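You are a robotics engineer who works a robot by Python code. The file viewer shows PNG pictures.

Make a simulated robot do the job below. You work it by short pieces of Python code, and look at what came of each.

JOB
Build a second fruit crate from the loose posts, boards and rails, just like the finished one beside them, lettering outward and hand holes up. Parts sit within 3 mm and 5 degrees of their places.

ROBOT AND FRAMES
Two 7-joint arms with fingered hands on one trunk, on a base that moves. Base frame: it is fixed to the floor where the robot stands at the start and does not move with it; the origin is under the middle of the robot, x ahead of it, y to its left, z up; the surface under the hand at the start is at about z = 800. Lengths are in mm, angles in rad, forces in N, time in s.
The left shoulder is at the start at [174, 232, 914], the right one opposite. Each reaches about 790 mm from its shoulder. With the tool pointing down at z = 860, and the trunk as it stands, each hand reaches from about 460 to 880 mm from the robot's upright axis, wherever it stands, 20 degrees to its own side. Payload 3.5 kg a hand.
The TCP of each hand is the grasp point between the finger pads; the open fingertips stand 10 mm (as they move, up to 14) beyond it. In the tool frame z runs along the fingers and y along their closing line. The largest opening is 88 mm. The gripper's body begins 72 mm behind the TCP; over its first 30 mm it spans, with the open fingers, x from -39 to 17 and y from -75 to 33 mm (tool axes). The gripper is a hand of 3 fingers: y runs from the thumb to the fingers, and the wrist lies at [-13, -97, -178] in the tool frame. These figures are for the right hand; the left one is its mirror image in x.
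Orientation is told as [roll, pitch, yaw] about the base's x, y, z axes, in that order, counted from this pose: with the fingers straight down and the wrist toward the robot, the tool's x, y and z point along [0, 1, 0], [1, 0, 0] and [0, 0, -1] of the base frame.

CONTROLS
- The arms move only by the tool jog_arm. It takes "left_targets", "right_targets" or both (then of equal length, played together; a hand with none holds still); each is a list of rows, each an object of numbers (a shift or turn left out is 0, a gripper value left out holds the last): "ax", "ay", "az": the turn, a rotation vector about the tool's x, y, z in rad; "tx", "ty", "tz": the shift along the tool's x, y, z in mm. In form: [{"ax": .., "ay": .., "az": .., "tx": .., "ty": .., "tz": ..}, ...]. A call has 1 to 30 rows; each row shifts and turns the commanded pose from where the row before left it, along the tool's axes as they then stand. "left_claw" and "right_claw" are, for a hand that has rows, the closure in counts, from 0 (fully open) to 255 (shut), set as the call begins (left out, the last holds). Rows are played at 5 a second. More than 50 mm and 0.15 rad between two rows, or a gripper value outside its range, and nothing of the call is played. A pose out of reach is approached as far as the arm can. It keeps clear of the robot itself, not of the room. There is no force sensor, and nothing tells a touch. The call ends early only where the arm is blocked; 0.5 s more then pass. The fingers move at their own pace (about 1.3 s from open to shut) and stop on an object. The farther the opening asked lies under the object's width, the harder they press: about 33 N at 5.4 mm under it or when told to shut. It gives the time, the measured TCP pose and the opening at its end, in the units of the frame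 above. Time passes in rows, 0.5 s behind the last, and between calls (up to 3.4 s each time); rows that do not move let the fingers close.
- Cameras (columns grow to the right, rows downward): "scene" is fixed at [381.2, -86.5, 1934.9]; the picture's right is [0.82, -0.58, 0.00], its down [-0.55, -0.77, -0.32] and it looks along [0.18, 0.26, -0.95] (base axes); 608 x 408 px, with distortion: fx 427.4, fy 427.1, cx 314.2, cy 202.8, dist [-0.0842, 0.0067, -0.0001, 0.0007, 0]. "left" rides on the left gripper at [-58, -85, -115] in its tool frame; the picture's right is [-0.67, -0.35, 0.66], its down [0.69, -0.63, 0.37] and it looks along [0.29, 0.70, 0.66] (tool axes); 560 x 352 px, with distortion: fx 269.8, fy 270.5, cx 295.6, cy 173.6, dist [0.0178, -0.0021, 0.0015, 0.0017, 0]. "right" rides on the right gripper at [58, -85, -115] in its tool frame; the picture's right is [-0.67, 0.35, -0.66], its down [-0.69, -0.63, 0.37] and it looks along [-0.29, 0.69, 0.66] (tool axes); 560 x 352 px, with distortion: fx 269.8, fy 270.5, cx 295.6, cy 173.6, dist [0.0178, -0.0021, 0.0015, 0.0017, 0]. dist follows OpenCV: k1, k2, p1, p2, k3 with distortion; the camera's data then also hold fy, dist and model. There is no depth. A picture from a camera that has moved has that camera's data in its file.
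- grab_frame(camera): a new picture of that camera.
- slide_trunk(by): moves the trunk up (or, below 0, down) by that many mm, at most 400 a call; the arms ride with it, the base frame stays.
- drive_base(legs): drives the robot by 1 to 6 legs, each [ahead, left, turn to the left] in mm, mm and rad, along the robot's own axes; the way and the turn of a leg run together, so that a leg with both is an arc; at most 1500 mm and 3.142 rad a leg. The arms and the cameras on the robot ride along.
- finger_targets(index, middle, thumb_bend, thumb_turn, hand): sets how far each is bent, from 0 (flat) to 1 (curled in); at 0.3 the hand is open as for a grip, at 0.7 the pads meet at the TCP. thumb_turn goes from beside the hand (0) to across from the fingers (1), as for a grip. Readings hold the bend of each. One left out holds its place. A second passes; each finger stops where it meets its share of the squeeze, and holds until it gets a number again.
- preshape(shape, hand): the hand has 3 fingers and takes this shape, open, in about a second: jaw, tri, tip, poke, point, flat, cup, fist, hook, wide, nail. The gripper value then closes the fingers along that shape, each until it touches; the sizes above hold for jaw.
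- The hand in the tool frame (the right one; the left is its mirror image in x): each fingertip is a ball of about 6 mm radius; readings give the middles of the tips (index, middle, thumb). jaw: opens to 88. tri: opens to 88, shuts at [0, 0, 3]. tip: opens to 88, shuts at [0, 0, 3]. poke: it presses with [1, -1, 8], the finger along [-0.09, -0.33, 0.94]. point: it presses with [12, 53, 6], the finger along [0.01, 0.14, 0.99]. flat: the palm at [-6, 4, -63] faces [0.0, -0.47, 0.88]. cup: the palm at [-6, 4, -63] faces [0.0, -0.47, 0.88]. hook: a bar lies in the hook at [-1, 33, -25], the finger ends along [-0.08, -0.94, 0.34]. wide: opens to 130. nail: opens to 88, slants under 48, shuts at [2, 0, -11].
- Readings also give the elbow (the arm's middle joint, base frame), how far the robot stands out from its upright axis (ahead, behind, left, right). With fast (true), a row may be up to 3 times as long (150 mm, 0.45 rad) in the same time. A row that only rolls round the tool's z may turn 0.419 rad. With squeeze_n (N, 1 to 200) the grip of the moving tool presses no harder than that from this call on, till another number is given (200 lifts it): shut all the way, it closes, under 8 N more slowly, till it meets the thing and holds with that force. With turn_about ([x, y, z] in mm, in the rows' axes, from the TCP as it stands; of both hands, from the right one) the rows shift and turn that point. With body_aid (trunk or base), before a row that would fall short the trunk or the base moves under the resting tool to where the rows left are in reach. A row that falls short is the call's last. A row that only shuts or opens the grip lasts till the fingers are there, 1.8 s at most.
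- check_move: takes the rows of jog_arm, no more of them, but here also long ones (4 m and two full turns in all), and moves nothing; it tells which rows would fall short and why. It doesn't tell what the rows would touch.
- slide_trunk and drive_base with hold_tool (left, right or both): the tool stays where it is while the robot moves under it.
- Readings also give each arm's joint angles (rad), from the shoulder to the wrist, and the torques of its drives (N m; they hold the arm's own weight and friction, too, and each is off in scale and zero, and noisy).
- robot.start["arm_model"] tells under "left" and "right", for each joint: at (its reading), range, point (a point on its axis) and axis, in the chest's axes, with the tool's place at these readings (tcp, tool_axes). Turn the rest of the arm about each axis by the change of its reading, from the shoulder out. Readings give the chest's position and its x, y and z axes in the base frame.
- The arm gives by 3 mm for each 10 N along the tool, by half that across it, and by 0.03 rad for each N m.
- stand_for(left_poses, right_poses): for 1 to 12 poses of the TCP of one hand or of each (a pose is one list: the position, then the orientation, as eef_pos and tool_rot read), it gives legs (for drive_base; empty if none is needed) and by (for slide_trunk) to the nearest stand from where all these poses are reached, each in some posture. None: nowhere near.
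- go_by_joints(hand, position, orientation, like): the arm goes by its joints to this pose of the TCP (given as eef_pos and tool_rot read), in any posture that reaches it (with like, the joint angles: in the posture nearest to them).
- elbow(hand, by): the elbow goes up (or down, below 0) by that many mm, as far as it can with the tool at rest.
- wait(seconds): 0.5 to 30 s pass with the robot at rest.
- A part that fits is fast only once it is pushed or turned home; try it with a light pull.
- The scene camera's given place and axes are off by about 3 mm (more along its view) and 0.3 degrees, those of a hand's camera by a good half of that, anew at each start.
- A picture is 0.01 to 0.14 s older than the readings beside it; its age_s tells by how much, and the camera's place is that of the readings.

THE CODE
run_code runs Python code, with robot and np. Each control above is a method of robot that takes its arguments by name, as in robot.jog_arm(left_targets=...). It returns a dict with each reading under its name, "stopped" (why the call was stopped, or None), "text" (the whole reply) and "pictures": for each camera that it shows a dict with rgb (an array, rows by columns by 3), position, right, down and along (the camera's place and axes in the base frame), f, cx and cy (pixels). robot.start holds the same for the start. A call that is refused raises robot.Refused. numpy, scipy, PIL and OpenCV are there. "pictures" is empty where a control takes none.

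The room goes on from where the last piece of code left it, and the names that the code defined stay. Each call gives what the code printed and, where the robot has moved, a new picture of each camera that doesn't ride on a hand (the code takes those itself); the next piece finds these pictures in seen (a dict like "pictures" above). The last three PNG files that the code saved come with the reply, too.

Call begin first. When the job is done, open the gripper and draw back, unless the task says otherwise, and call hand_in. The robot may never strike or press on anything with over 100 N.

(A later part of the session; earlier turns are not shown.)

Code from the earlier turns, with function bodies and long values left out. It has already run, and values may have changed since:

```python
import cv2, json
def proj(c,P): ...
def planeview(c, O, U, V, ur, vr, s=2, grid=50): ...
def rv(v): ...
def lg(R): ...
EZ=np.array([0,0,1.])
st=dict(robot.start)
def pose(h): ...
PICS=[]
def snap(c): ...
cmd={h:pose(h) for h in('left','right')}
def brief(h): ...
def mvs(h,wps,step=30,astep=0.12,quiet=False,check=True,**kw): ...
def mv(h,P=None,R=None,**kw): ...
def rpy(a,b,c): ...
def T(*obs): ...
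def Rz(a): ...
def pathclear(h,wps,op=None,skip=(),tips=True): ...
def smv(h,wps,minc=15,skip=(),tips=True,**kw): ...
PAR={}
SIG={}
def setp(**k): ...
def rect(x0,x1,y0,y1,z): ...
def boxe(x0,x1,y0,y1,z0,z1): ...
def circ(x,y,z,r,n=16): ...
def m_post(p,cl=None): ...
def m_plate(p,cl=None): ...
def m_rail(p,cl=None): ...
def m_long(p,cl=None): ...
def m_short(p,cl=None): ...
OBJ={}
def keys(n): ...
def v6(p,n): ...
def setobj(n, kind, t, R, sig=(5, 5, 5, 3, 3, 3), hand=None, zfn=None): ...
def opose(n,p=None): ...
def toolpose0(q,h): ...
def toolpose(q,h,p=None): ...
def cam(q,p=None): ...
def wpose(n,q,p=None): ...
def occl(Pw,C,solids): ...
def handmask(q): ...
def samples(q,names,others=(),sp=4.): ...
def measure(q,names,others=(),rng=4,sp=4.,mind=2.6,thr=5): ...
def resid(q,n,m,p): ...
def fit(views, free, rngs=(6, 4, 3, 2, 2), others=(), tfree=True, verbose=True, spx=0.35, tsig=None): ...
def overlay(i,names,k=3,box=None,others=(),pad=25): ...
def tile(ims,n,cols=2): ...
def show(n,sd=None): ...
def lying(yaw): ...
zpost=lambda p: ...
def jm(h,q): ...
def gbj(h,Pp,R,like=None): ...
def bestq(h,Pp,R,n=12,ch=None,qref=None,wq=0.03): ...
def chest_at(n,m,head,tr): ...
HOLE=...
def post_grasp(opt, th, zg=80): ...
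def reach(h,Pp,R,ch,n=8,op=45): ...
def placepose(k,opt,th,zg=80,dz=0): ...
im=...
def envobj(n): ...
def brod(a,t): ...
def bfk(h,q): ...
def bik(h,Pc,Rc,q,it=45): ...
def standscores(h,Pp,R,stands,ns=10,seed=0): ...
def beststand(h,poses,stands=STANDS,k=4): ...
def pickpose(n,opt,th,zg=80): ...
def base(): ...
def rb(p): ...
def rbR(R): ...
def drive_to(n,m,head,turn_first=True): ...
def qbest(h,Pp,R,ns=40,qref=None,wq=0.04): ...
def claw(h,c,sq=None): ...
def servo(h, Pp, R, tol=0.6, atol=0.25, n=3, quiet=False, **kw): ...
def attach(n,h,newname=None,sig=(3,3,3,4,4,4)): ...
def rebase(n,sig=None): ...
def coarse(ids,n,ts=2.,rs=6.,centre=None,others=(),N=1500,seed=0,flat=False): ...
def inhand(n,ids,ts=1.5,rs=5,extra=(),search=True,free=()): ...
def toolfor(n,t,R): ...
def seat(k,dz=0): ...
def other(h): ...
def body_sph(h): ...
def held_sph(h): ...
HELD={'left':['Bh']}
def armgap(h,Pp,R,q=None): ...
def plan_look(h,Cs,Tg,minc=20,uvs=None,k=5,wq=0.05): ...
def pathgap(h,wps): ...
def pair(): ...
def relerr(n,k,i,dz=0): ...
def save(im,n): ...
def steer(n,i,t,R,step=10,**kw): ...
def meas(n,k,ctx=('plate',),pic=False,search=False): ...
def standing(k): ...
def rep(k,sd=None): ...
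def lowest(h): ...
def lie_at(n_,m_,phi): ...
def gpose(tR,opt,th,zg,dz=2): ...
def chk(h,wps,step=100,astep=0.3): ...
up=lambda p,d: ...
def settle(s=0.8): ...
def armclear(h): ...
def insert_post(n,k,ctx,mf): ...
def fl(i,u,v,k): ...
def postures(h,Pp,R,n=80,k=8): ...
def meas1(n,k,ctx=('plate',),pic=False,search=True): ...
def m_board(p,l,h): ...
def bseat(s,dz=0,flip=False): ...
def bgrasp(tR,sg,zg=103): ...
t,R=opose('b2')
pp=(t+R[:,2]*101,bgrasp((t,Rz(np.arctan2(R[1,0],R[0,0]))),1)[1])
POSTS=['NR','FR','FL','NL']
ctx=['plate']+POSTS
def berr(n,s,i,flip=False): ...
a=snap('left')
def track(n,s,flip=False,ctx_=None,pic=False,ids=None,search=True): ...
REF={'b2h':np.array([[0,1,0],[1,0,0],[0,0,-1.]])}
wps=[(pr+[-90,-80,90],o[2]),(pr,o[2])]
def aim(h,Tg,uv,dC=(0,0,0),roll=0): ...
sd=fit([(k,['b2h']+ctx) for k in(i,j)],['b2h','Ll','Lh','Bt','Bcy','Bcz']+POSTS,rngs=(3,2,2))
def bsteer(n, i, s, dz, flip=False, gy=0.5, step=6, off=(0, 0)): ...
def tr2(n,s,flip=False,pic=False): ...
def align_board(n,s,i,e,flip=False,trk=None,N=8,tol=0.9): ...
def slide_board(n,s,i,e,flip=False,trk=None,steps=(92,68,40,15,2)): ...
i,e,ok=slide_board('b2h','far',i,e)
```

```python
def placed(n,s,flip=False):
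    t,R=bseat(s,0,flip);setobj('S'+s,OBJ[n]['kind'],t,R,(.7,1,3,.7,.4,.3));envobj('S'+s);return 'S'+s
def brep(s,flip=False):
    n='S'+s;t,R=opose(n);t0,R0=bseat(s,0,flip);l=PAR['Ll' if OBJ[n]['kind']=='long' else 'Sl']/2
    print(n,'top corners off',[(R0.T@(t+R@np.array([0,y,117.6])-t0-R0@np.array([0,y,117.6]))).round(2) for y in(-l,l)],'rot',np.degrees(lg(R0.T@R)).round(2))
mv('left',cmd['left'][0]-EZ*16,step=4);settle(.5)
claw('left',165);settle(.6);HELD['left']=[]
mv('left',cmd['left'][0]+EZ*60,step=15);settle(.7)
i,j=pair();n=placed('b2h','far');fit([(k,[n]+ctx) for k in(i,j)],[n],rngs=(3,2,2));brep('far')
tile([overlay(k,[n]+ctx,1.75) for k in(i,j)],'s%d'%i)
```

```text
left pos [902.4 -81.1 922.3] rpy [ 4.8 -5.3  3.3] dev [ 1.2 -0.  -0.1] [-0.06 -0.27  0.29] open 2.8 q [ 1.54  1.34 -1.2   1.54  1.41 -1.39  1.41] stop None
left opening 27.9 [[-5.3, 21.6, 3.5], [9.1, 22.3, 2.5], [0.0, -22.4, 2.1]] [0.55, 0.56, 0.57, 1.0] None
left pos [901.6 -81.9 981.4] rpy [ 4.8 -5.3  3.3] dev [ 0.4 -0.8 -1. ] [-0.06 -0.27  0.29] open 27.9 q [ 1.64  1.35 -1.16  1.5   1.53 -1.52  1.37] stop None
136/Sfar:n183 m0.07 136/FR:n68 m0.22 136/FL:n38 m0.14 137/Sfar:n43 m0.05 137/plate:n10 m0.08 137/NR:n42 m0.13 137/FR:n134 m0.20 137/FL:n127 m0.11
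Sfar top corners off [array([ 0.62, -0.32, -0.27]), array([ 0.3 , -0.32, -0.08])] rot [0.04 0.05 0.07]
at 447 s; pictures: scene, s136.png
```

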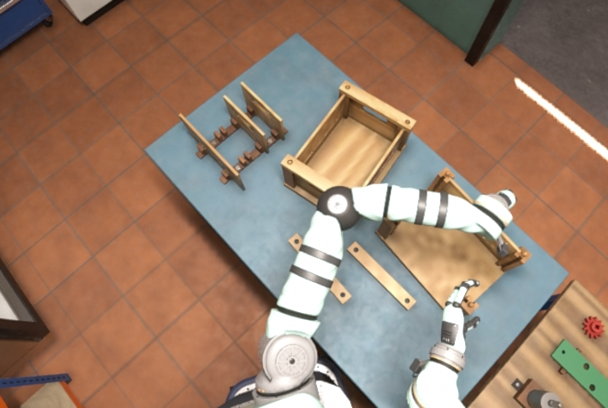

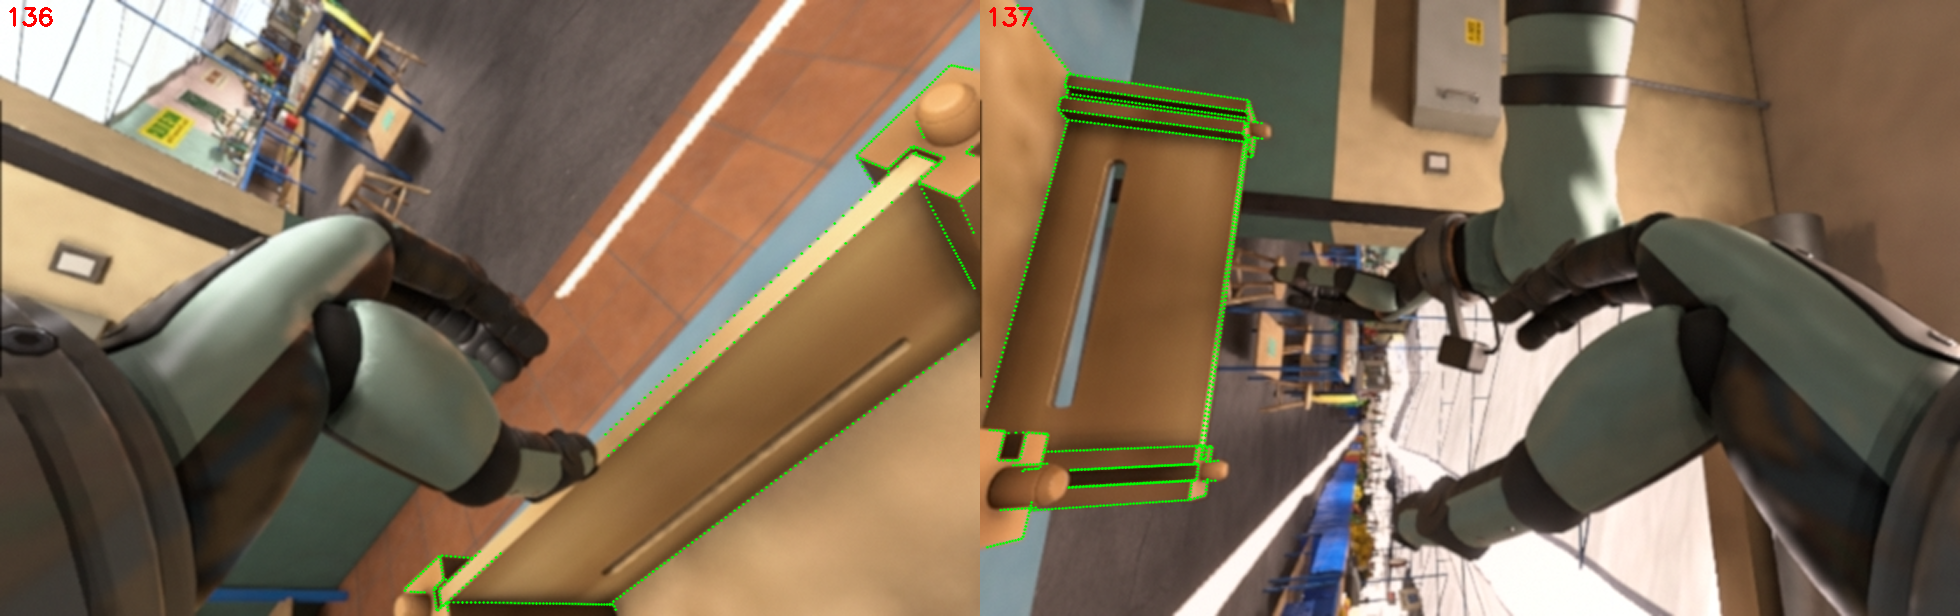

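```python
smv('right',[(rb([450,-280,1140]),None)],step=40)
smv('left',[(cmd['left'][0]+[-20,0,90],None),(rb([560,330,1120]),rbR(rpy(0,0,0)))],step=40,minc=10)
print(lowest('left'),lowest('right'))
drive_to(50,-280,-25);drive_to(50,90,0)
setp(zr=809)
for n in('b1','b3','b4'): envobj(n)
pp=bgrasp(opose('b3'),1,110)
wps=[up(pp,170),up(pp,62)];print(chk('left',wps+[pp,up(pp,200)],step=40),pathclear('left',wps+[pp],op=30,skip=('b3',)))
smv('left',wps,claw=165,step=35);settle(1)
a=snap('left');rk=['b1','b3','b4']
for n in rk: rebase(n)
sd=fit([(a['id'],rk),(24,rk),(71,rk)],rk+['zr'],rngs=(4,3,2));show('b3',sd);show('b4',sd);print(PAR['zr'],v6(PAR,'T%dl'%a['id']))
save(overlay(a['id'],rk,2),'l%d'%a['id'])
t,R=opose('b3');im,_,_=planeview(cam(a),t-R[:,0]*3.75,-R[:,1],R[:,2],(-100,100),(-10,130),6)
for z in range(0,121,10):cv2.putText(im,'-%d'%z,(0,int((130-z)*6)+4),0,0.5,(255,255,255),1)
save(im,'b3face')
```

```text
Traceback (most recent call last):
  File "code93", line 2, in <module>
    smv('right',[(rb([450,-280,1140]),None)],step=40)
    ~~~^^^^^^^^^^^^^^^^^^^^^^^^^^^^^^^^^^^^^^^^^^^^^^
  File "code9", line 56, in smv
    return mvs(h,wps,**kw)
  File "code6", line 26, in mvs
    raise RuntimeError('NOT MOVED: '+t)
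RuntimeError: NOT MOVED: right hand would fall short: row 8, 9, 10 (row 8: joint 4 at its end (1 is at the shoulder); short by 39.0 mm and 0.0 rad; another posture of the arm reaches the last pose; with body_aid the robot looks for a place from which the rows are in reach)
at 447 s; pictures: scene
```

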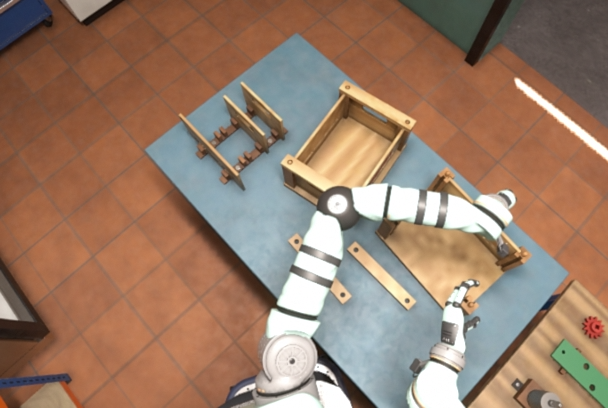

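```python
smv('right',[(rb([480,-260,1140]),rbR(rpy(0,10,20)))],step=40,astep=0.14)
smv('left',[(cmd['left'][0]+[-20,0,90],None),(rb([560,330,1120]),rbR(rpy(0,0,0)))],step=40,minc=10)
print(lowest('left'),lowest('right'))
drive_to(50,-280,-25);drive_to(50,90,0)
setp(zr=809)
for n in('b1','b3','b4'): envobj(n)
pp=bgrasp(opose('b3'),1,110)
wps=[up(pp,170),up(pp,62)];print(chk('left',wps+[pp,up(pp,200)],step=40),pathclear('left',wps+[pp],op=30,skip=('b3',)))
smv('left',wps,claw=165,step=35);settle(1)
a=snap('left');rk=['b1','b3','b4']
for n in rk: rebase(n)
sd=fit([(a['id'],rk),(24,rk),(71,rk)],rk+['zr'],rngs=(4,3,2));show('b3',sd);show('b4',sd);print(PAR['zr'],v6(PAR,'T%dl'%a['id']))
save(overlay(a['id'],rk,2),'l%d'%a['id'])
t,R=opose('b3');im,_,_=planeview(cam(a),t-R[:,0]*3.75,-R[:,1],R[:,2],(-100,100),(-10,130),6)
for z in range(0,121,10):cv2.putText(im,'-%d'%z,(0,int((130-z)*6)+4),0,0.5,(255,255,255),1)
save(im,'b3face')
```

```text
right pos [ 536.1 -651.8 1140.8] rpy [ 0.1 10.1  3.6] dev [-0.1 -1.9  0.8] [0.05 0.09 0.16] open 66.8 q [ 1.67  1.37 -0.51  1.78  2.6  -2.39  1.43] stop None
left pos [ 779.9 -108.8 1119.4] rpy [  0.1  -0.5 -16.3] dev [-1.1 -1.6 -0.6] [-0.02 -0.47  0.29] open 27.9 q [ 1.85  1.55 -0.99  1.72  2.1  -1.8   1.21] stop None
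1097 1072
base n,m,head 53.1 -275.2 -24.7 chest [140.4, -281.5, 1062.8] out [609.0, 264.0, 551.0, 542.0]
base n,m,head 52.8 84.6 -0.5 chest [88.2, 98.0, 1063.3] out [610.0, 256.0, 551.0, 542.0]
every row is in reach (13 rows) (np.float64(20.3), 'b4', 3)
left pos [569.3 504.4 978.2] rpy [0.1 0.4 8.1] dev [-0.2 -0.6 -2.8] [ 0.   -0.12  0.13] open 27.9 q [ 1.5   1.58 -1.02  1.84  1.77 -1.38  1.12] stop None
138/b3:n112 m0.07 138/b4:n71 m0.04 24/b1:n123 m0.32 24/b3:n92 m0.12 24/b4:n80 m0.13 71/b1:n95 m0.03 71/b3:n96 m0.07 71/b4:n106 m0.04
b3 t [569.66 505.86 808.25] x [0.991, 0.137, -0.001] z [0.001, -0.0, 1.0] yaw 7.89 d [ 1.2   0.87  0.    0.   -0.45 -0.12] sd [0.35 0.31 0.   0.   0.11 0.08]
b4 t [631.08 514.45 808.25] x [0.99, 0.138, -0.001] z [0.001, -0.0, 1.0] yaw 7.96 d [ 0.99  0.8   0.    0.   -0.27 -0.05] sd [0.37 0.32 0.   0.   0.12 0.1 ]
808.245861541542 [-0.66  0.21  0.3  -0.05  0.03  0.02]
at 462 s; pictures: scene, l138.png, b3face.png
```

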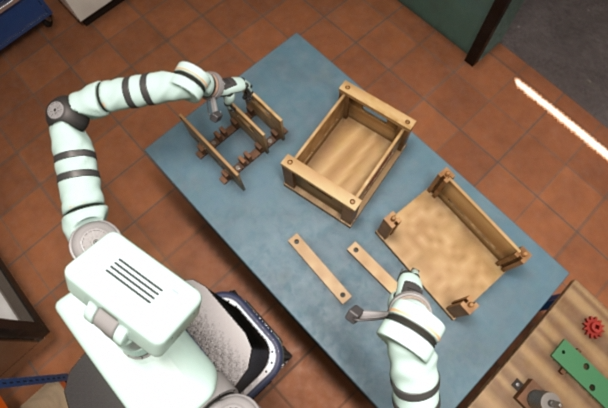

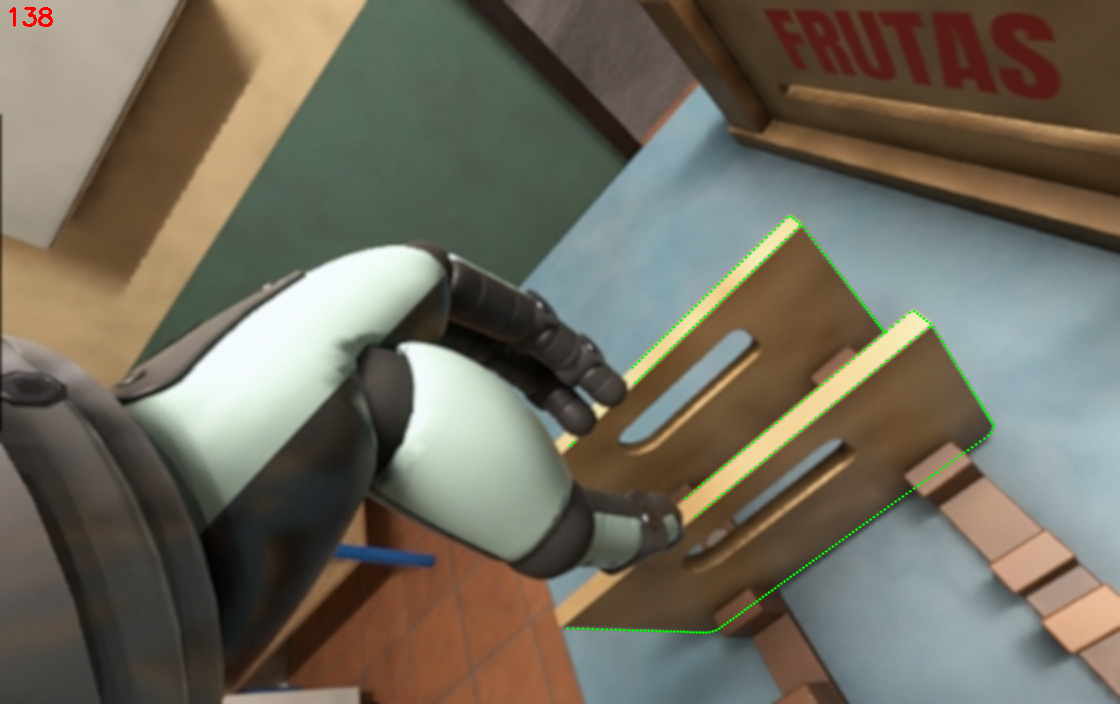

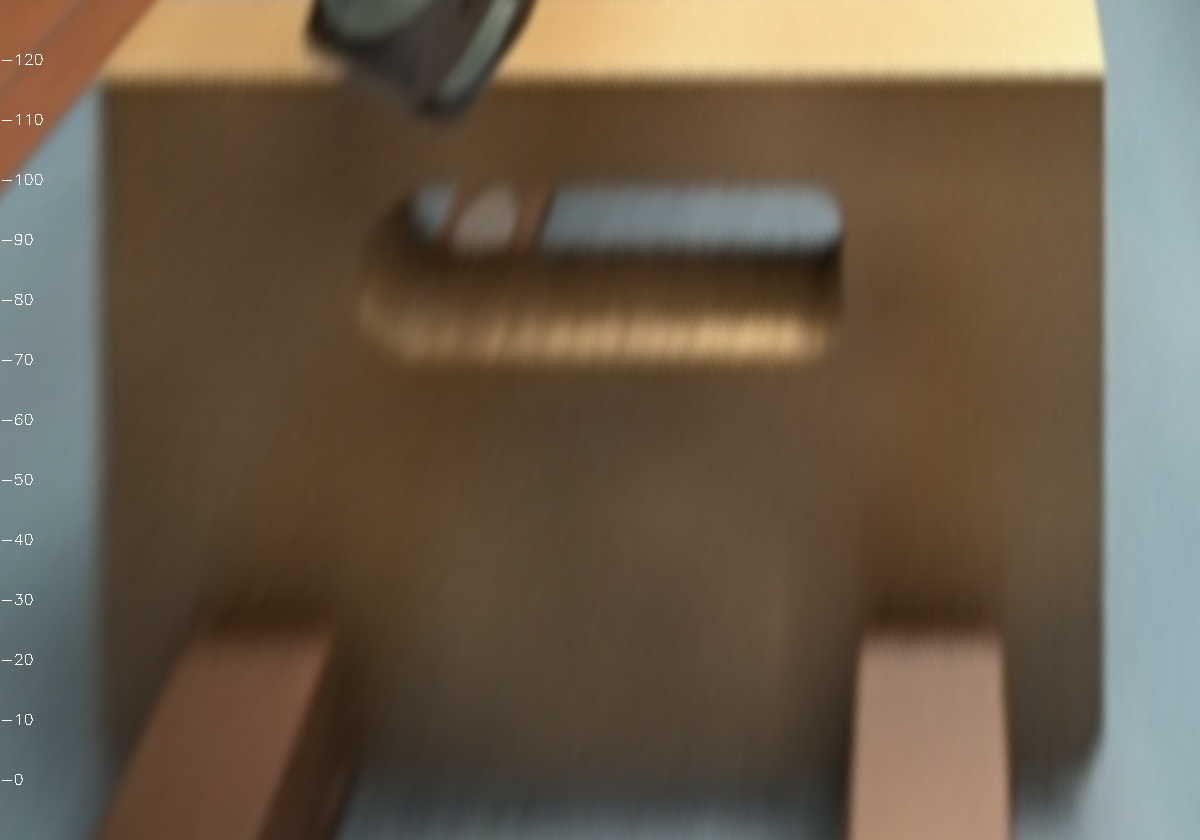

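```python
def pick_board(n,h,sg,zg,sq=7):
    t,R=opose(n);pp=(t+R[:,2]*zg,bgrasp((t,Rz(np.arctan2(R[1,0],R[0,0]))),sg)[1]);d=PAR['Lh']-zg+20
    mv(h,*up(pp,d),step=20,quiet=True);settle(.5);servo(h,*up(pp,d),tol=0.8)
    mv(h,cmd[h][0]-EZ*d,step=10,quiet=True);settle(.5);e=pose(h)[0]-pp[0];print('at grip',e)
    if abs(e[2])>1.5: mv(h,cmd[h][0]-EZ*e[2],quiet=True);settle(.5);print('at grip',pose(h)[0]-pp[0])
    claw(h,255,sq);settle(1);print(st[h+'_opening'],st[h+'_fingertips'])
    attach(n,h);HELD[h]=[n+'h'];REF[n+'h']=opose(n+'h')[1]
    mv(h,cmd[h][0]+EZ*45,step=8,quiet=True);settle(.5)
    a=snap(h);inhand(n+'h',[a['id']],rs=2,ts=1);print(st[h+'_opening'],st[h+'_fingertips'])
    save(overlay(a['id'],[n+'h'],2),'l%d'%a['id'])
pick_board('b3','left',1,108.5)
```

```text
servo err [-0.2  1.2 -0.3] [-0.09  0.22 -0.04]
at grip [-0.91  1.14 -0.05]
left opening 1.1 [[-5.3, 6.2, 3.1], [8.6, 4.9, 3.7], [-0.2, -11.3, 2.5]] [0.7, 0.69, 0.68, 1.0] None
0.1 [[-5.5, 5.2, 4.0], [9.4, 6.8, 4.6], [1.3, -9.0, 2.9]]
139/b3h:n179 m0.06
b3h t [  2.2   -0.84 109.  ] x [-0.031, 1.0, 0.001] z [-0.027, -0.0, -1.0] yaw 91.80 d [-0.21 -0.14 -0.02  0.02 -0.18  0.11] sd [0.1  0.1  0.14 0.07 0.08 0.06]
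0.1 [[-5.5, 5.2, 4.0], [9.4, 6.8, 4.6], [1.3, -9.0, 2.9]]
at 473 s; pictures: scene, l139.png
```

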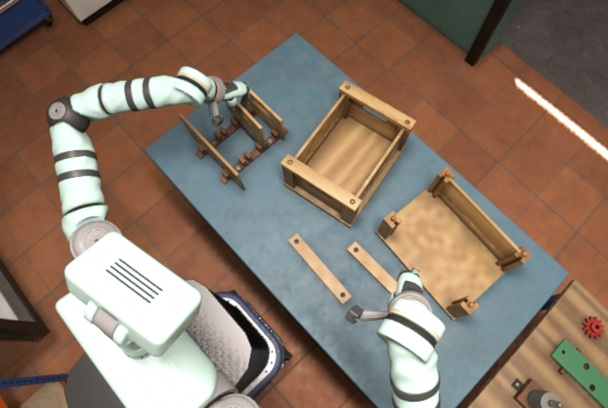

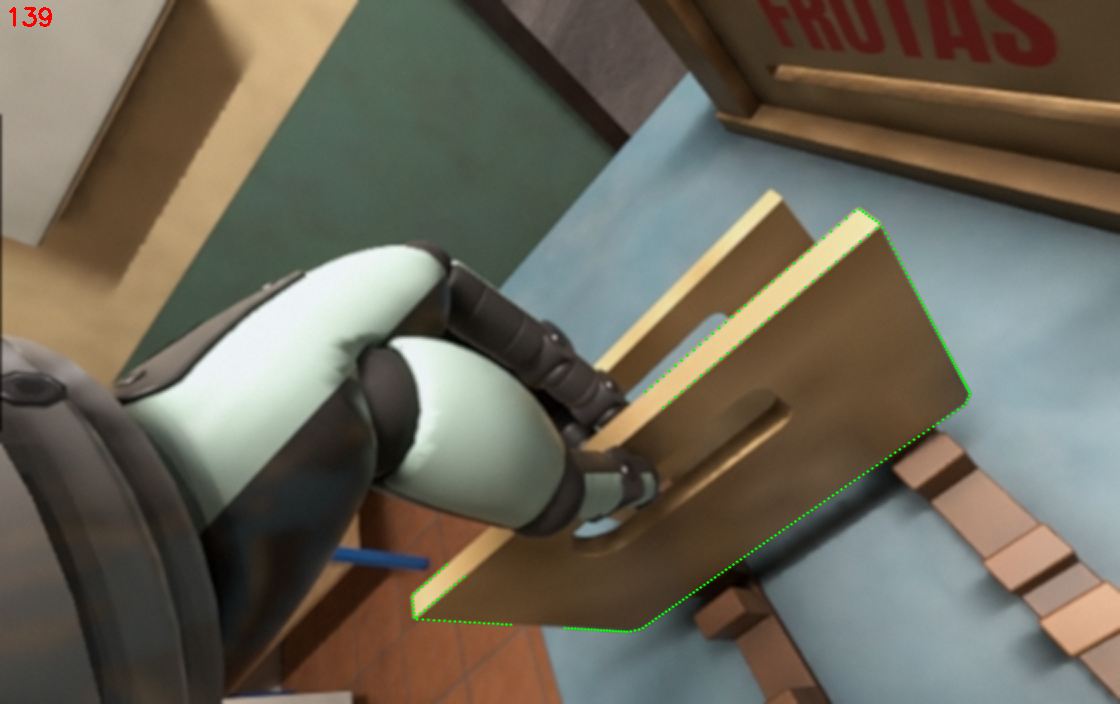

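```python
smv('left',[(cmd['left'][0]+EZ*165,None)],step=25,minc=5,skip=('b3',));print(lowest('left'),lowest('right'))
a=snap('left');inhand('b3h',[a['id']],rs=2,ts=1)
drive_to(50,-380,0);drive_to(112,-380,-25)
a=snap('left');inhand('b3h',[a['id']],rs=2,ts=1);print(st['left_opening'],st['left_fingertips'],pose('left')[0])
ctx=['plate']+POSTS+['Sfar']
pl=toolfor('b3h',*bseat('right',170));wps=[(pl[0]+[-10,30,20],pl[1]),pl]
print(chk('left',wps+[up(pl,-172)],step=40,astep=0.15),pathclear('left',wps+[up(pl,-172)],op=10),pathgap('left',wps+[up(pl,-172)]))
```

```text
left pos [ 570.   506.5 1126. ] rpy [-0.1  0.3  7.7] dev [ 0.2  0.8 -1.8] [-0.09  0.28 -0.17] open 0.1 q [ 1.87  1.49 -1.    1.57  2.1  -1.81  1.12] stop None
1003 1072
140/b3h:n175 m0.08
b3h t [  1.49  -1.76 109.05] x [-0.046, 0.999, 0.009] z [-0.021, 0.008, -1.0] yaw 92.65 d [ 0.13 -0.01  0.52  0.26  0.25 -0.21] sd [0.1  0.1  0.15 0.07 0.08 0.06]
base n,m,head 46.2 -375.5 -0.0 chest [149.9, -356.1, 1060.8] out [623.0, 256.0, 540.0, 542.0]
base n,m,head 115.2 -382.7 -25.1 chest [215.5, -374.0, 1061.2] out [623.0, 257.0, 540.0, 542.0]
141/b3h:n170 m0.08
b3h t [  4.14  -0.4  108.83] x [-0.045, 0.999, -0.006] z [-0.046, -0.008, -0.999] yaw 92.60 d [ 0.19 -0.16  0.1   0.1   0.2  -0.15] sd [0.11 0.11 0.14 0.07 0.08 0.07]
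0.1 [[-5.1, 4.5, 3.8], [9.5, 7.0, 3.3], [0.0, -8.7, 3.1]] [ 822.4 -202.7 1125.7]
every row is in reach (14 rows) (np.float64(54.7), 'NL', 24) 489
at 483 s; pictures: scene
```

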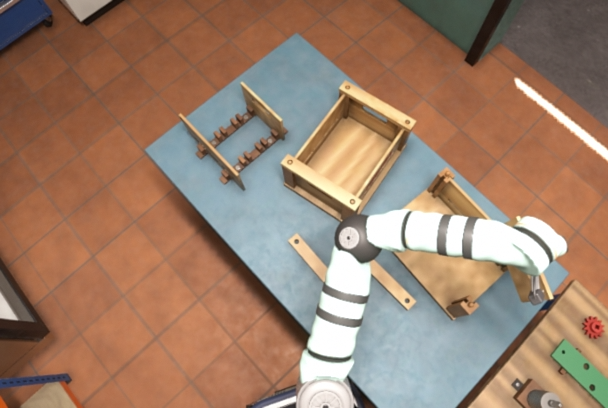

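```python
smv('left',wps,step=25,astep=0.1);settle(1)
i,e=track('b3h','right',pic=True)
c0=bseat('right',130)[0]
LK=plan_look('right',[[600,-300,1020],[620,-350,1030],[570,-260,1010],[660,-380,1040],[560,-330,1020]],c0,minc=35,k=8,uvs=[(150,160),(190,130)])
```

```text
left pos [ 818.4 -218.4 1097.2] rpy [ -2.8   0.5 -83.8] dev [1.4 0.2 0.4] [-0.    0.15  0.08] open 0.1 q [ 1.71  1.28 -0.8   1.11  2.75 -2.1  -0.03] stop None
[142] t=487.3 n 177 res 0.06 in hand [  3.   -1.1 109.1] [0.18 1.98 3.08] 0.1 | corners (across, along, up) [ -0.71  -0.01 170.92] [  0.24  -0.03 168.53] rot [-0.81  0.3  -0.33]
0.43 [ 712. -338.  994.] [-13. -38.  30.] [ 1.54  0.29 -1.    1.87  0.62 -1.53  1.39] [ 560. -330. 1020.] (190, 130) (np.float64(95.1), 'NR') 68
0.43 [ 712. -338.  994.] [-13. -38.  30.] [ 1.51  0.28 -0.98  1.87  0.61 -1.53  1.37] [ 560. -330. 1020.] (190, 130) (np.float64(95.1), 'NR') 68
0.43 [ 714. -329. 1016.] [-36. -33.  48.] [ 1.71  0.32 -1.11  1.84  0.67 -1.51  1.2 ] [ 560. -330. 1020.] (190, 130) (np.float64(96.0), 'NR') 47
0.43 [ 714. -329. 1016.] [-36. -33.  48.] [ 1.66  0.29 -1.06  1.83  0.65 -1.53  1.14] [ 560. -330. 1020.] (190, 130) (np.float64(96.0), 'NR') 47
0.42 [ 750. -316.  988.] [-13. -35.  27.] [ 1.74  0.26 -1.16  1.63  0.69 -1.42  1.51] [ 600. -300. 1020.] (190, 130) (np.float64(82.6), 'NR') 46
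0.42 [ 750. -316.  988.] [-13. -35.  27.] [ 1.76  0.27 -1.18  1.63  0.7  -1.41  1.53] [ 600. -300. 1020.] (190, 130) (np.float64(82.6), 'NR') 46
0.42 [ 750. -316.  988.] [-13. -35.  27.] [ 1.76  0.27 -1.18  1.63  0.7  -1.41  1.54] [ 600. -300. 1020.] (190, 130) (np.float64(82.6), 'NR') 46
0.42 [ 714. -329. 1016.] [-36. -33.  48.] [ 1.55  0.22 -0.95  1.83  0.61 -1.56  1.01] [ 560. -330. 1020.] (190, 130) (np.float64(96.0), 'NR') 47
at 487 s; pictures: scene, s142.png
```

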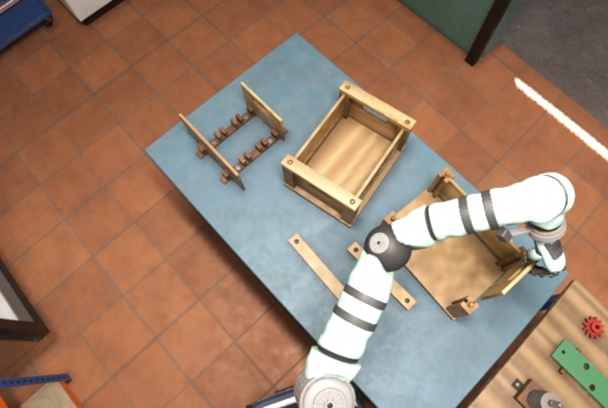

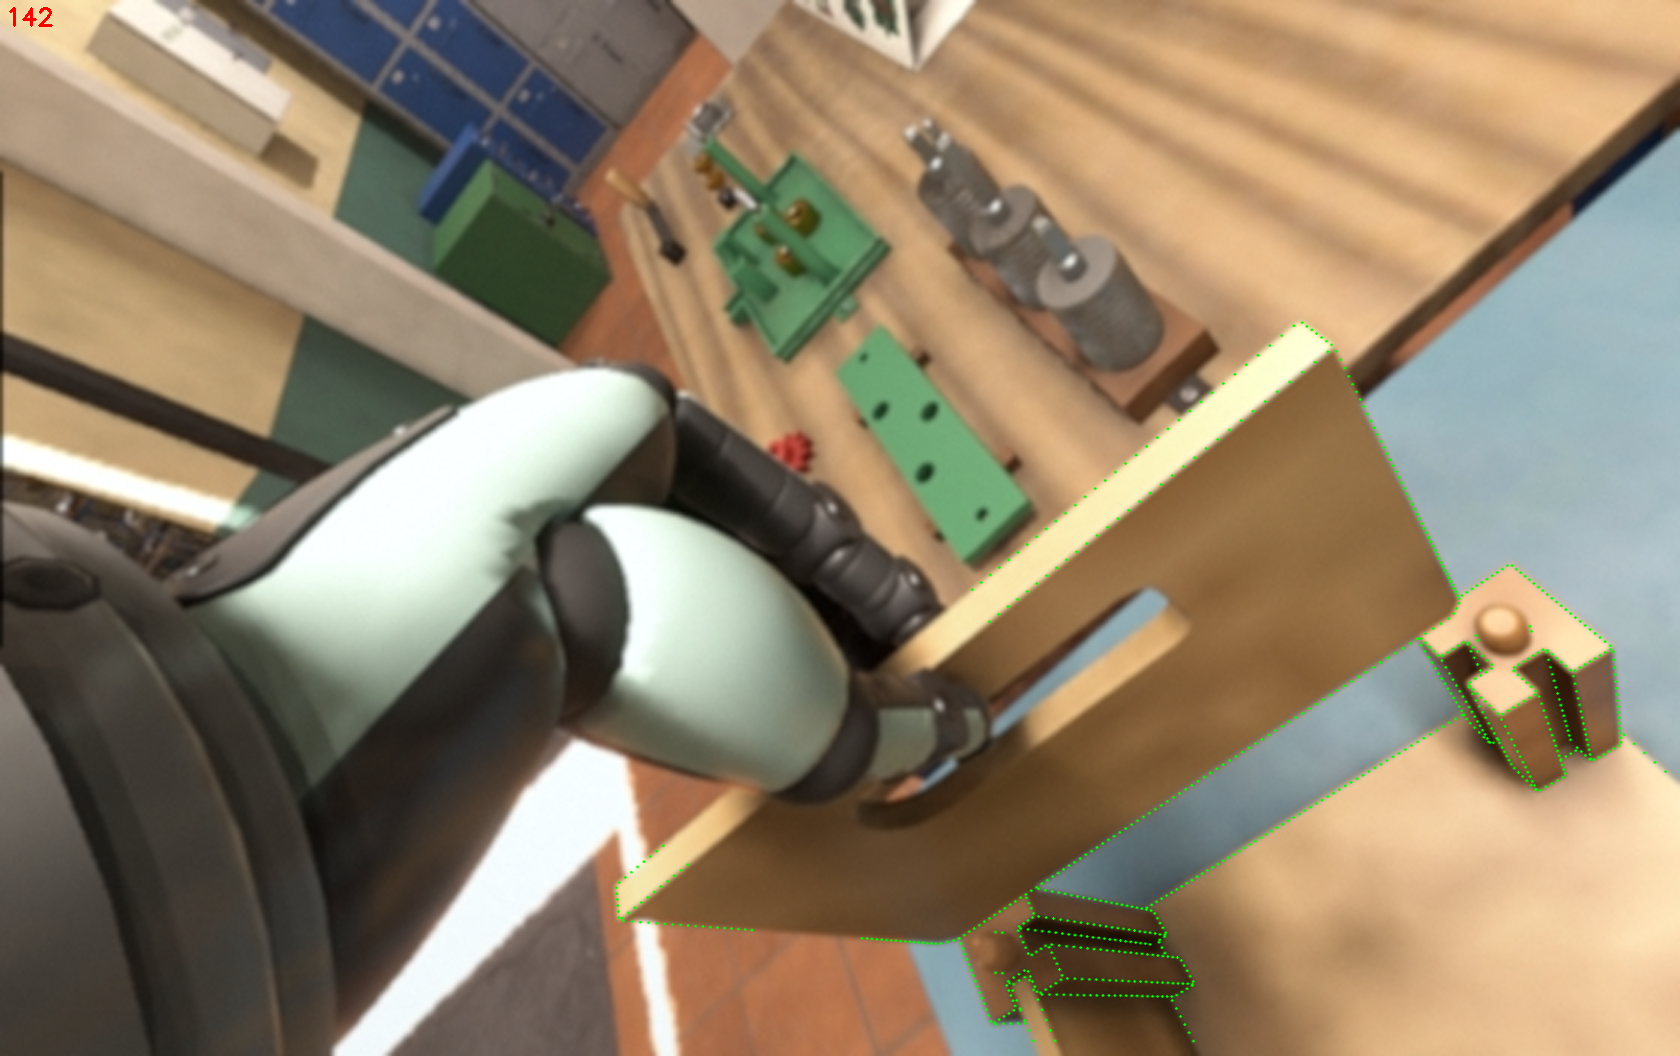

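```python
o=LK[0];pr=o[1]+[-15,-10,10]
wps=[(pr+[-60,-40,110],o[2]),(pr,o[2])]
print(chk('right',wps,step=40,astep=0.14),pathclear('right',wps),pathgap('right',wps))
smv('right',wps,step=40,astep=0.14);settle(1);print(armclear('right'),pathgap('left',[(cmd['left'][0]-EZ*172,None)]))
i,e=tr2('b3h','right')
sd=fit([(k,['b3h']+ctx) for k in(i,i+1)],['b3h','Sl','NR','FR'],rngs=(3,2,2));print(PAR['Sl'],sd['Sl']);rep('NR');rep('FR');e=berr('b3h','right',i)
bsteer('b3h',i,'right',140,step=10);settle(.6);i,e=tr2('b3h','right')
i,e,ok=align_board('b3h','right',i,e);print(ok)
if ok:
    bsteer('b3h',i,'right',108,gy=0.3,step=5);settle(.5);i,e=tr2('b3h','right',pic=True)
```

```text
every row is in reach (14 rows) (np.float64(108.5), 'NR', 0) 80
right pos [ 694.5 -348.  1005.4] rpy [-13.  -37.8  29.5] dev [-2.6  0.1  1.1] [ 0.03  0.07 -0.1 ] open 66.8 q [ 1.52  0.31 -0.95  1.98  0.68 -1.65  1.41] stop None
(126, 'bench2', 4) 106
[143, 144] t=491.6 n 173 res 0.06 in hand [  2.5  -1.  109.2] [0.12 1.92 3.64] 0.1 | corners (across, along, up) [ -2.25  -0.25 170.69] [  0.28  -0.29 168.12] rot [-0.88  0.15 -0.86]
143/b3h:n174 m0.06 143/plate:n36 m0.06 143/NR:n102 m0.13 143/FR:n74 m0.15 143/Sfar:n10 m0.13 144/b3h:n99 m0.20 144/plate:n89 m0.17 144/NR:n140 m0.16 144/FR:n82 m0.17 144/FL:n56 m0.14 144/Sfar:n25 m0.09
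167.80395877676185 0.3543749966048695
NR base off [0.1  0.43 0.39] top off [0.03 0.38 0.39] rot [ 0.02 -0.03  0.05]
FR base off [-0.28  0.01  0.06] top off [-0.2  -0.05  0.06] rot [0.03 0.04 0.23]
corners (across, along, up) [ -2.73  -0.68 170.96] [ -0.01  -0.72 168.57] rot [-0.82  0.1  -0.93]
[145, 146] t=493.4 n 172 res 0.08 in hand [  2.4  -1.1 109. ] [0.1  1.97 3.53] 0.1 | corners (across, along, up) [ -0.2   -0.12 139.87] [ -0.27  -0.12 140.14] rot [ 0.09 -0.04  0.02]
[147, 148] t=495.5 n 167 res 0.07 in hand [  2.8  -0.2 109.3] [-0.27  2.08  4.43] 0.1 | corners (across, along, up) [  0.81   0.06 123.81] [  3.28   0.04 124.44] rot [ 0.21 -0.45 -0.85]
[149, 150] t=496.6 n 165 res 0.07 in hand [  2.8  -0.2 109.3] [-0.27  2.08  4.44] 0.1 | corners (across, along, up) [  0.15  -0.19 124.88] [  1.25  -0.19 125.26] rot [ 0.13 -0.47 -0.38]
[151, 152] t=497.4 n 166 res 0.06 in hand [  2.9  -0.1 109.3] [-0.27  2.16  4.43] 0.1 | corners (across, along, up) [ -0.14  -0.7  125.39] [ -0.5   -0.7  124.64] rot [-0.26 -0.21  0.12]
True
[153, 154] t=499.0 n 184 res 0.06 in hand [ 17.8   0.1 107.2] [-0.19 10.58  2.08] 0.1 | corners (across, along, up) [ 3.01 16.56 98.89] [ -4.19  14.42 124.62] rot [8.82 0.31 2.49]
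at 499 s; pictures: scene, s153.png
```

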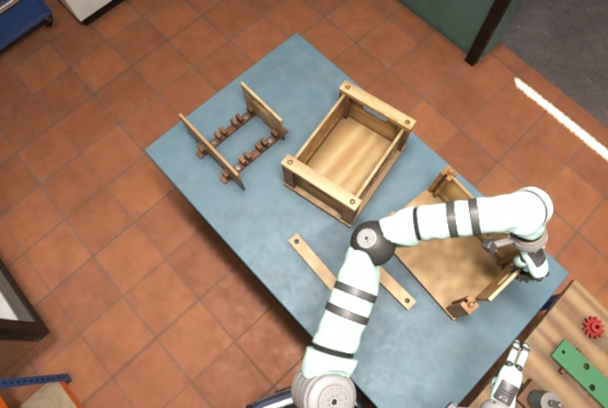

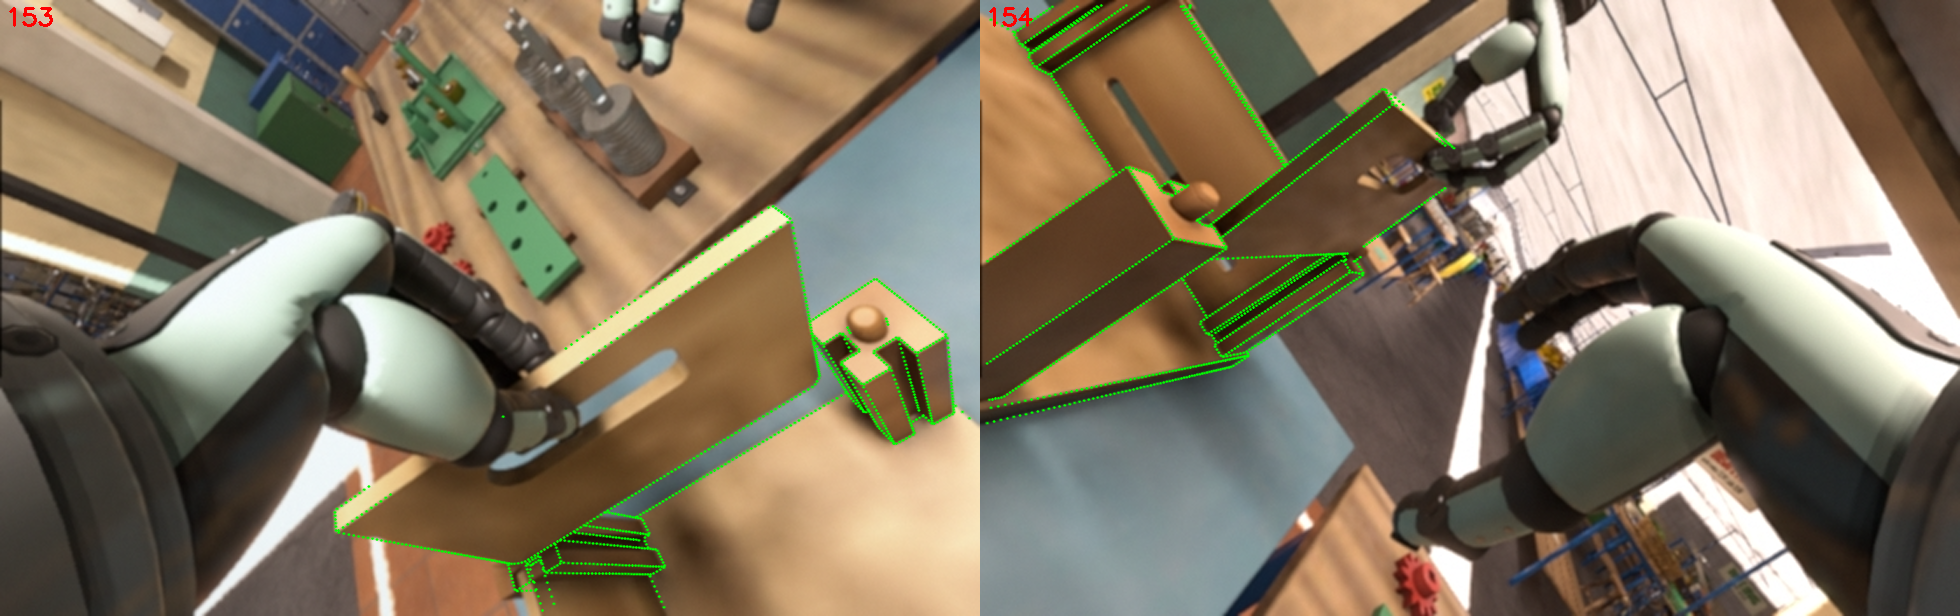

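```python
def zoom(i,Pw,r=45,k=8,names=None):
    q=PICS[i];u=proj(cam(q),np.array(Pw,float));H,W=q['rgb'].shape[:2]
    x0=int(np.clip(u[0]-r,0,W-2*r));y0=int(np.clip(u[1]-r,0,H-2*r));box=(x0,y0,x0+2*r,y0+2*r)
    if names: return overlay(i,names,k,box)
    im=cv2.resize(np.ascontiguousarray(q['rgb'][y0:y0+2*r,x0:x0+2*r]),None,fx=k,fy=k,interpolation=cv2.INTER_CUBIC)
    im=(255*(im/255.)**0.7).astype(np.uint8);cv2.putText(im,str(i),(5,25),0,0.8,(255,0,0),2);return im
Pf=HOLE['FR']+EZ*100
tile([zoom(151,Pf,55,5.5),zoom(153,Pf,55,5.5),zoom(153,Pf,55,5.5,['b3h']+ctx),zoom(152,Pf,55,5.5),zoom(154,Pf,55,5.5),zoom(154,Pf,55,5.5,['b3h']+ctx)],'z153',3)
brief('left')
```

```text
left pos [ 817.6 -219.3 1036.9] rpy [ -1.8   0.5 -82. ] dev [ 0.1 -1.   1.1] [-0.22 -0.26 -0.11] open 0.1 q [ 1.53  1.34 -0.76  1.29  2.62 -1.86 -0.13] stop None
at 499 s; pictures: z153.png
```

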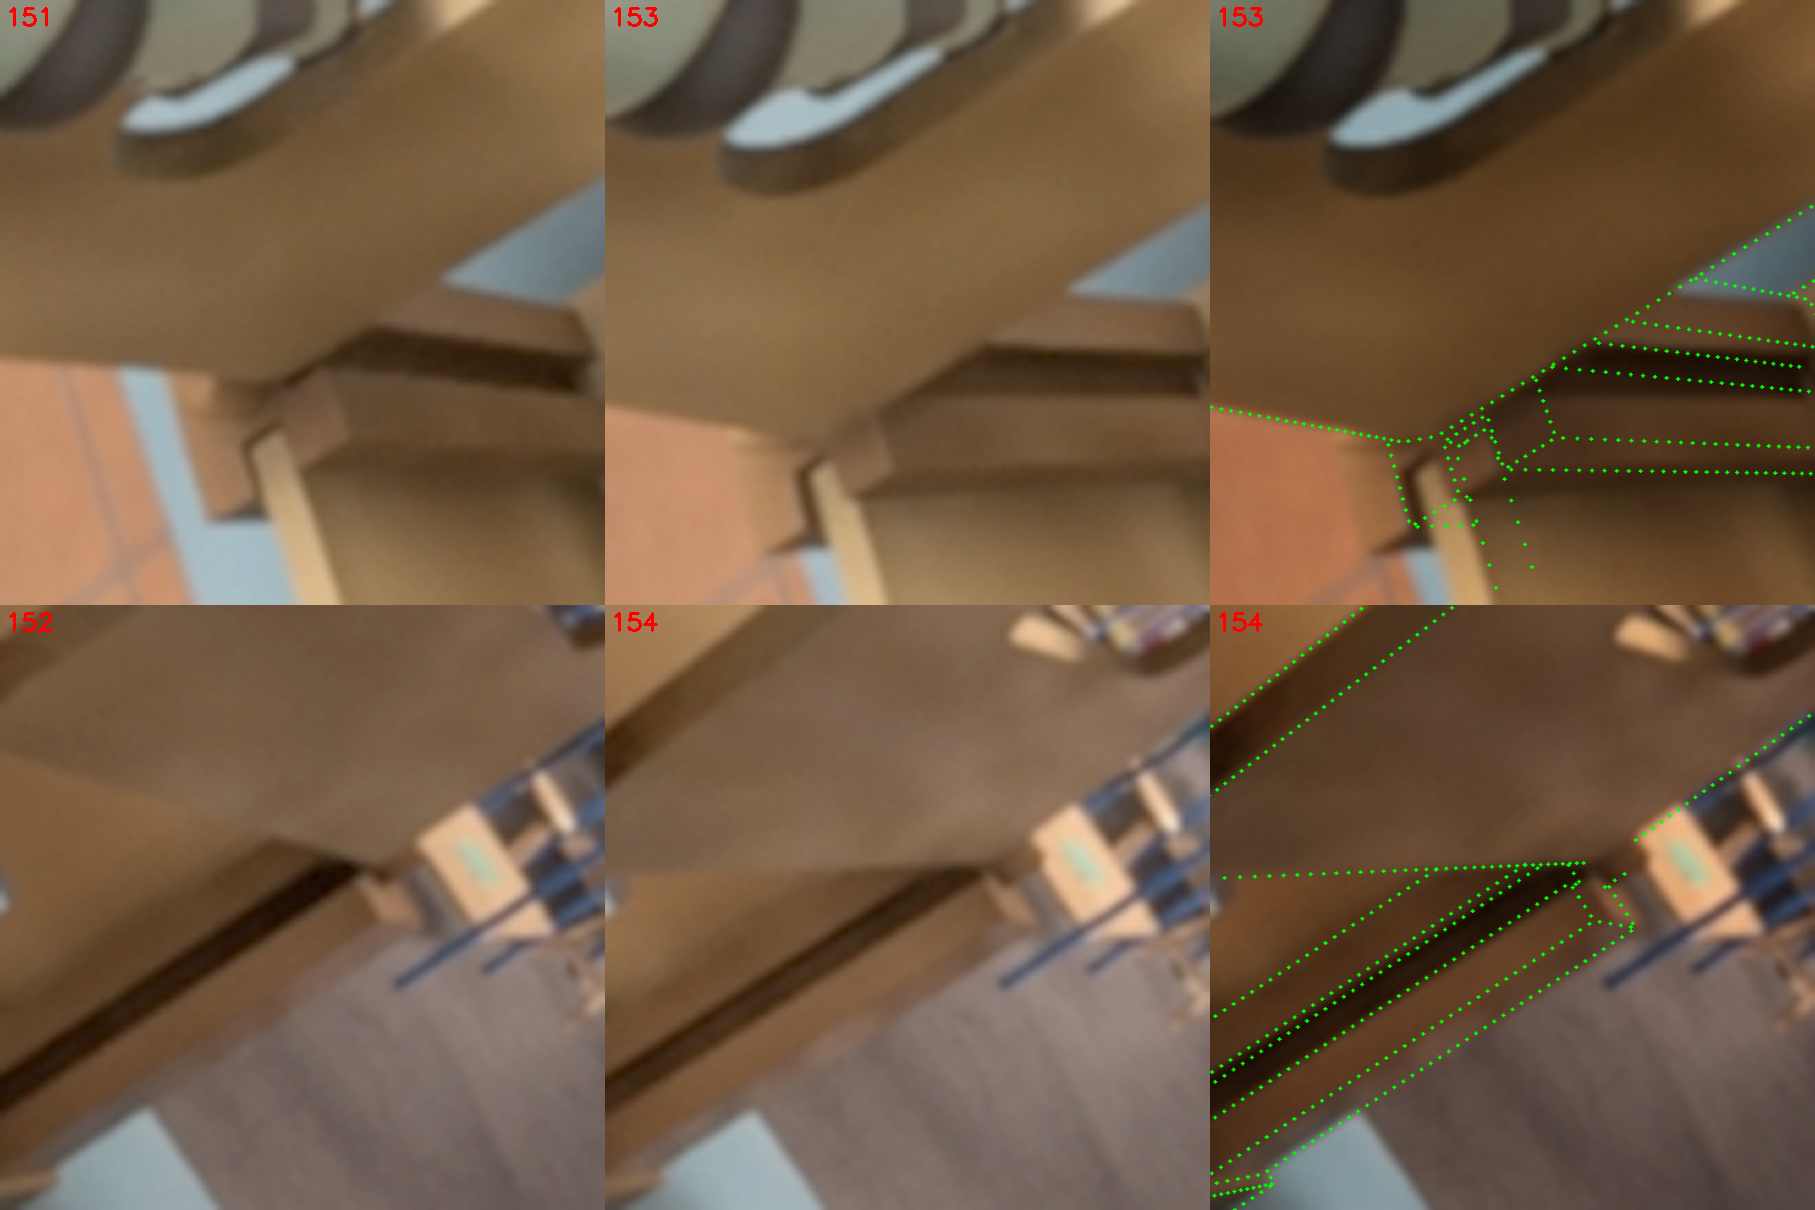

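```python
p=cmd['left'][0];un=opose('plate')[1][:,0]
mvs('left',[(p-un*8+EZ*4,None),(p-un*13+EZ*12,None),(p-un*13+EZ*58,None)],step=4);settle(1)
i,e=tr2('b3h','right')
def refit_posts(ids,extra=(),ks=None,wide=False):
    ks=ks or POSTS
    for k in ks: standing(k);SIG.update(dict(zip(keys(k),(1,1,1,2,2,2) if wide else (.6,.6,.6,.5,.5,1.5))))
    fit([(k,list(extra)+ctx) for k in ids],ks+list(extra),rngs=(5,3,2,2) if wide else(3,2,2))
    for k in ks:rep(k)
refit_posts([i,i+1],['b3h','Sfar'][:1],['NR','FR'],wide=True)
tile([overlay(k,['b3h']+ctx,1.75) for k in(i,i+1)],'s%d'%i)
tile([zoom(i,Pf,55,5.5),zoom(i,Pf,55,5.5,['b3h']+ctx),zoom(i+1,Pf,55,5.5,['b3h']+ctx)],'z%d'%i,3)
```

```text
left pos [ 803.4 -221.5 1094. ] rpy [ -1.8   0.5 -82. ] dev [-1.1 -2.4  0.2] [-0.22 -0.26 -0.11] open 0.1 q [ 1.68  1.35 -0.79  1.25  2.71 -2.   -0.  ] stop None
[155, 156] t=503.9 n 184 res 0.08 in hand [ 11.5  -6.3 107.7] [3.17 6.25 2.84] 0.1 | corners (across, along, up) [ -3.54  -3.9  160.35] [ -7.8   -4.42 172.92] rot [4.25 3.46 1.58]
155/b3h:n181 m0.05 155/plate:n39 m0.06 155/NR:n69 m0.15 155/FR:n77 m0.14 155/Sfar:n7 m0.10 156/b3h:n102 m0.27 156/plate:n88 m0.13 156/NR:n142 m0.14 156/FR:n76 m0.16 156/FL:n59 m0.15 156/Sfar:n24 m0.08
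NR base off [-0.47  0.45  0.5 ] top off [-0.88  0.33  0.5 ] rot [ 0.06 -0.2  -0.1 ]
FR base off [0.29 0.35 0.25] top off [0.05 0.17 0.25] rot [ 0.09 -0.11 -0.02]
at 504 s; pictures: scene, s155.png, z155.png
```

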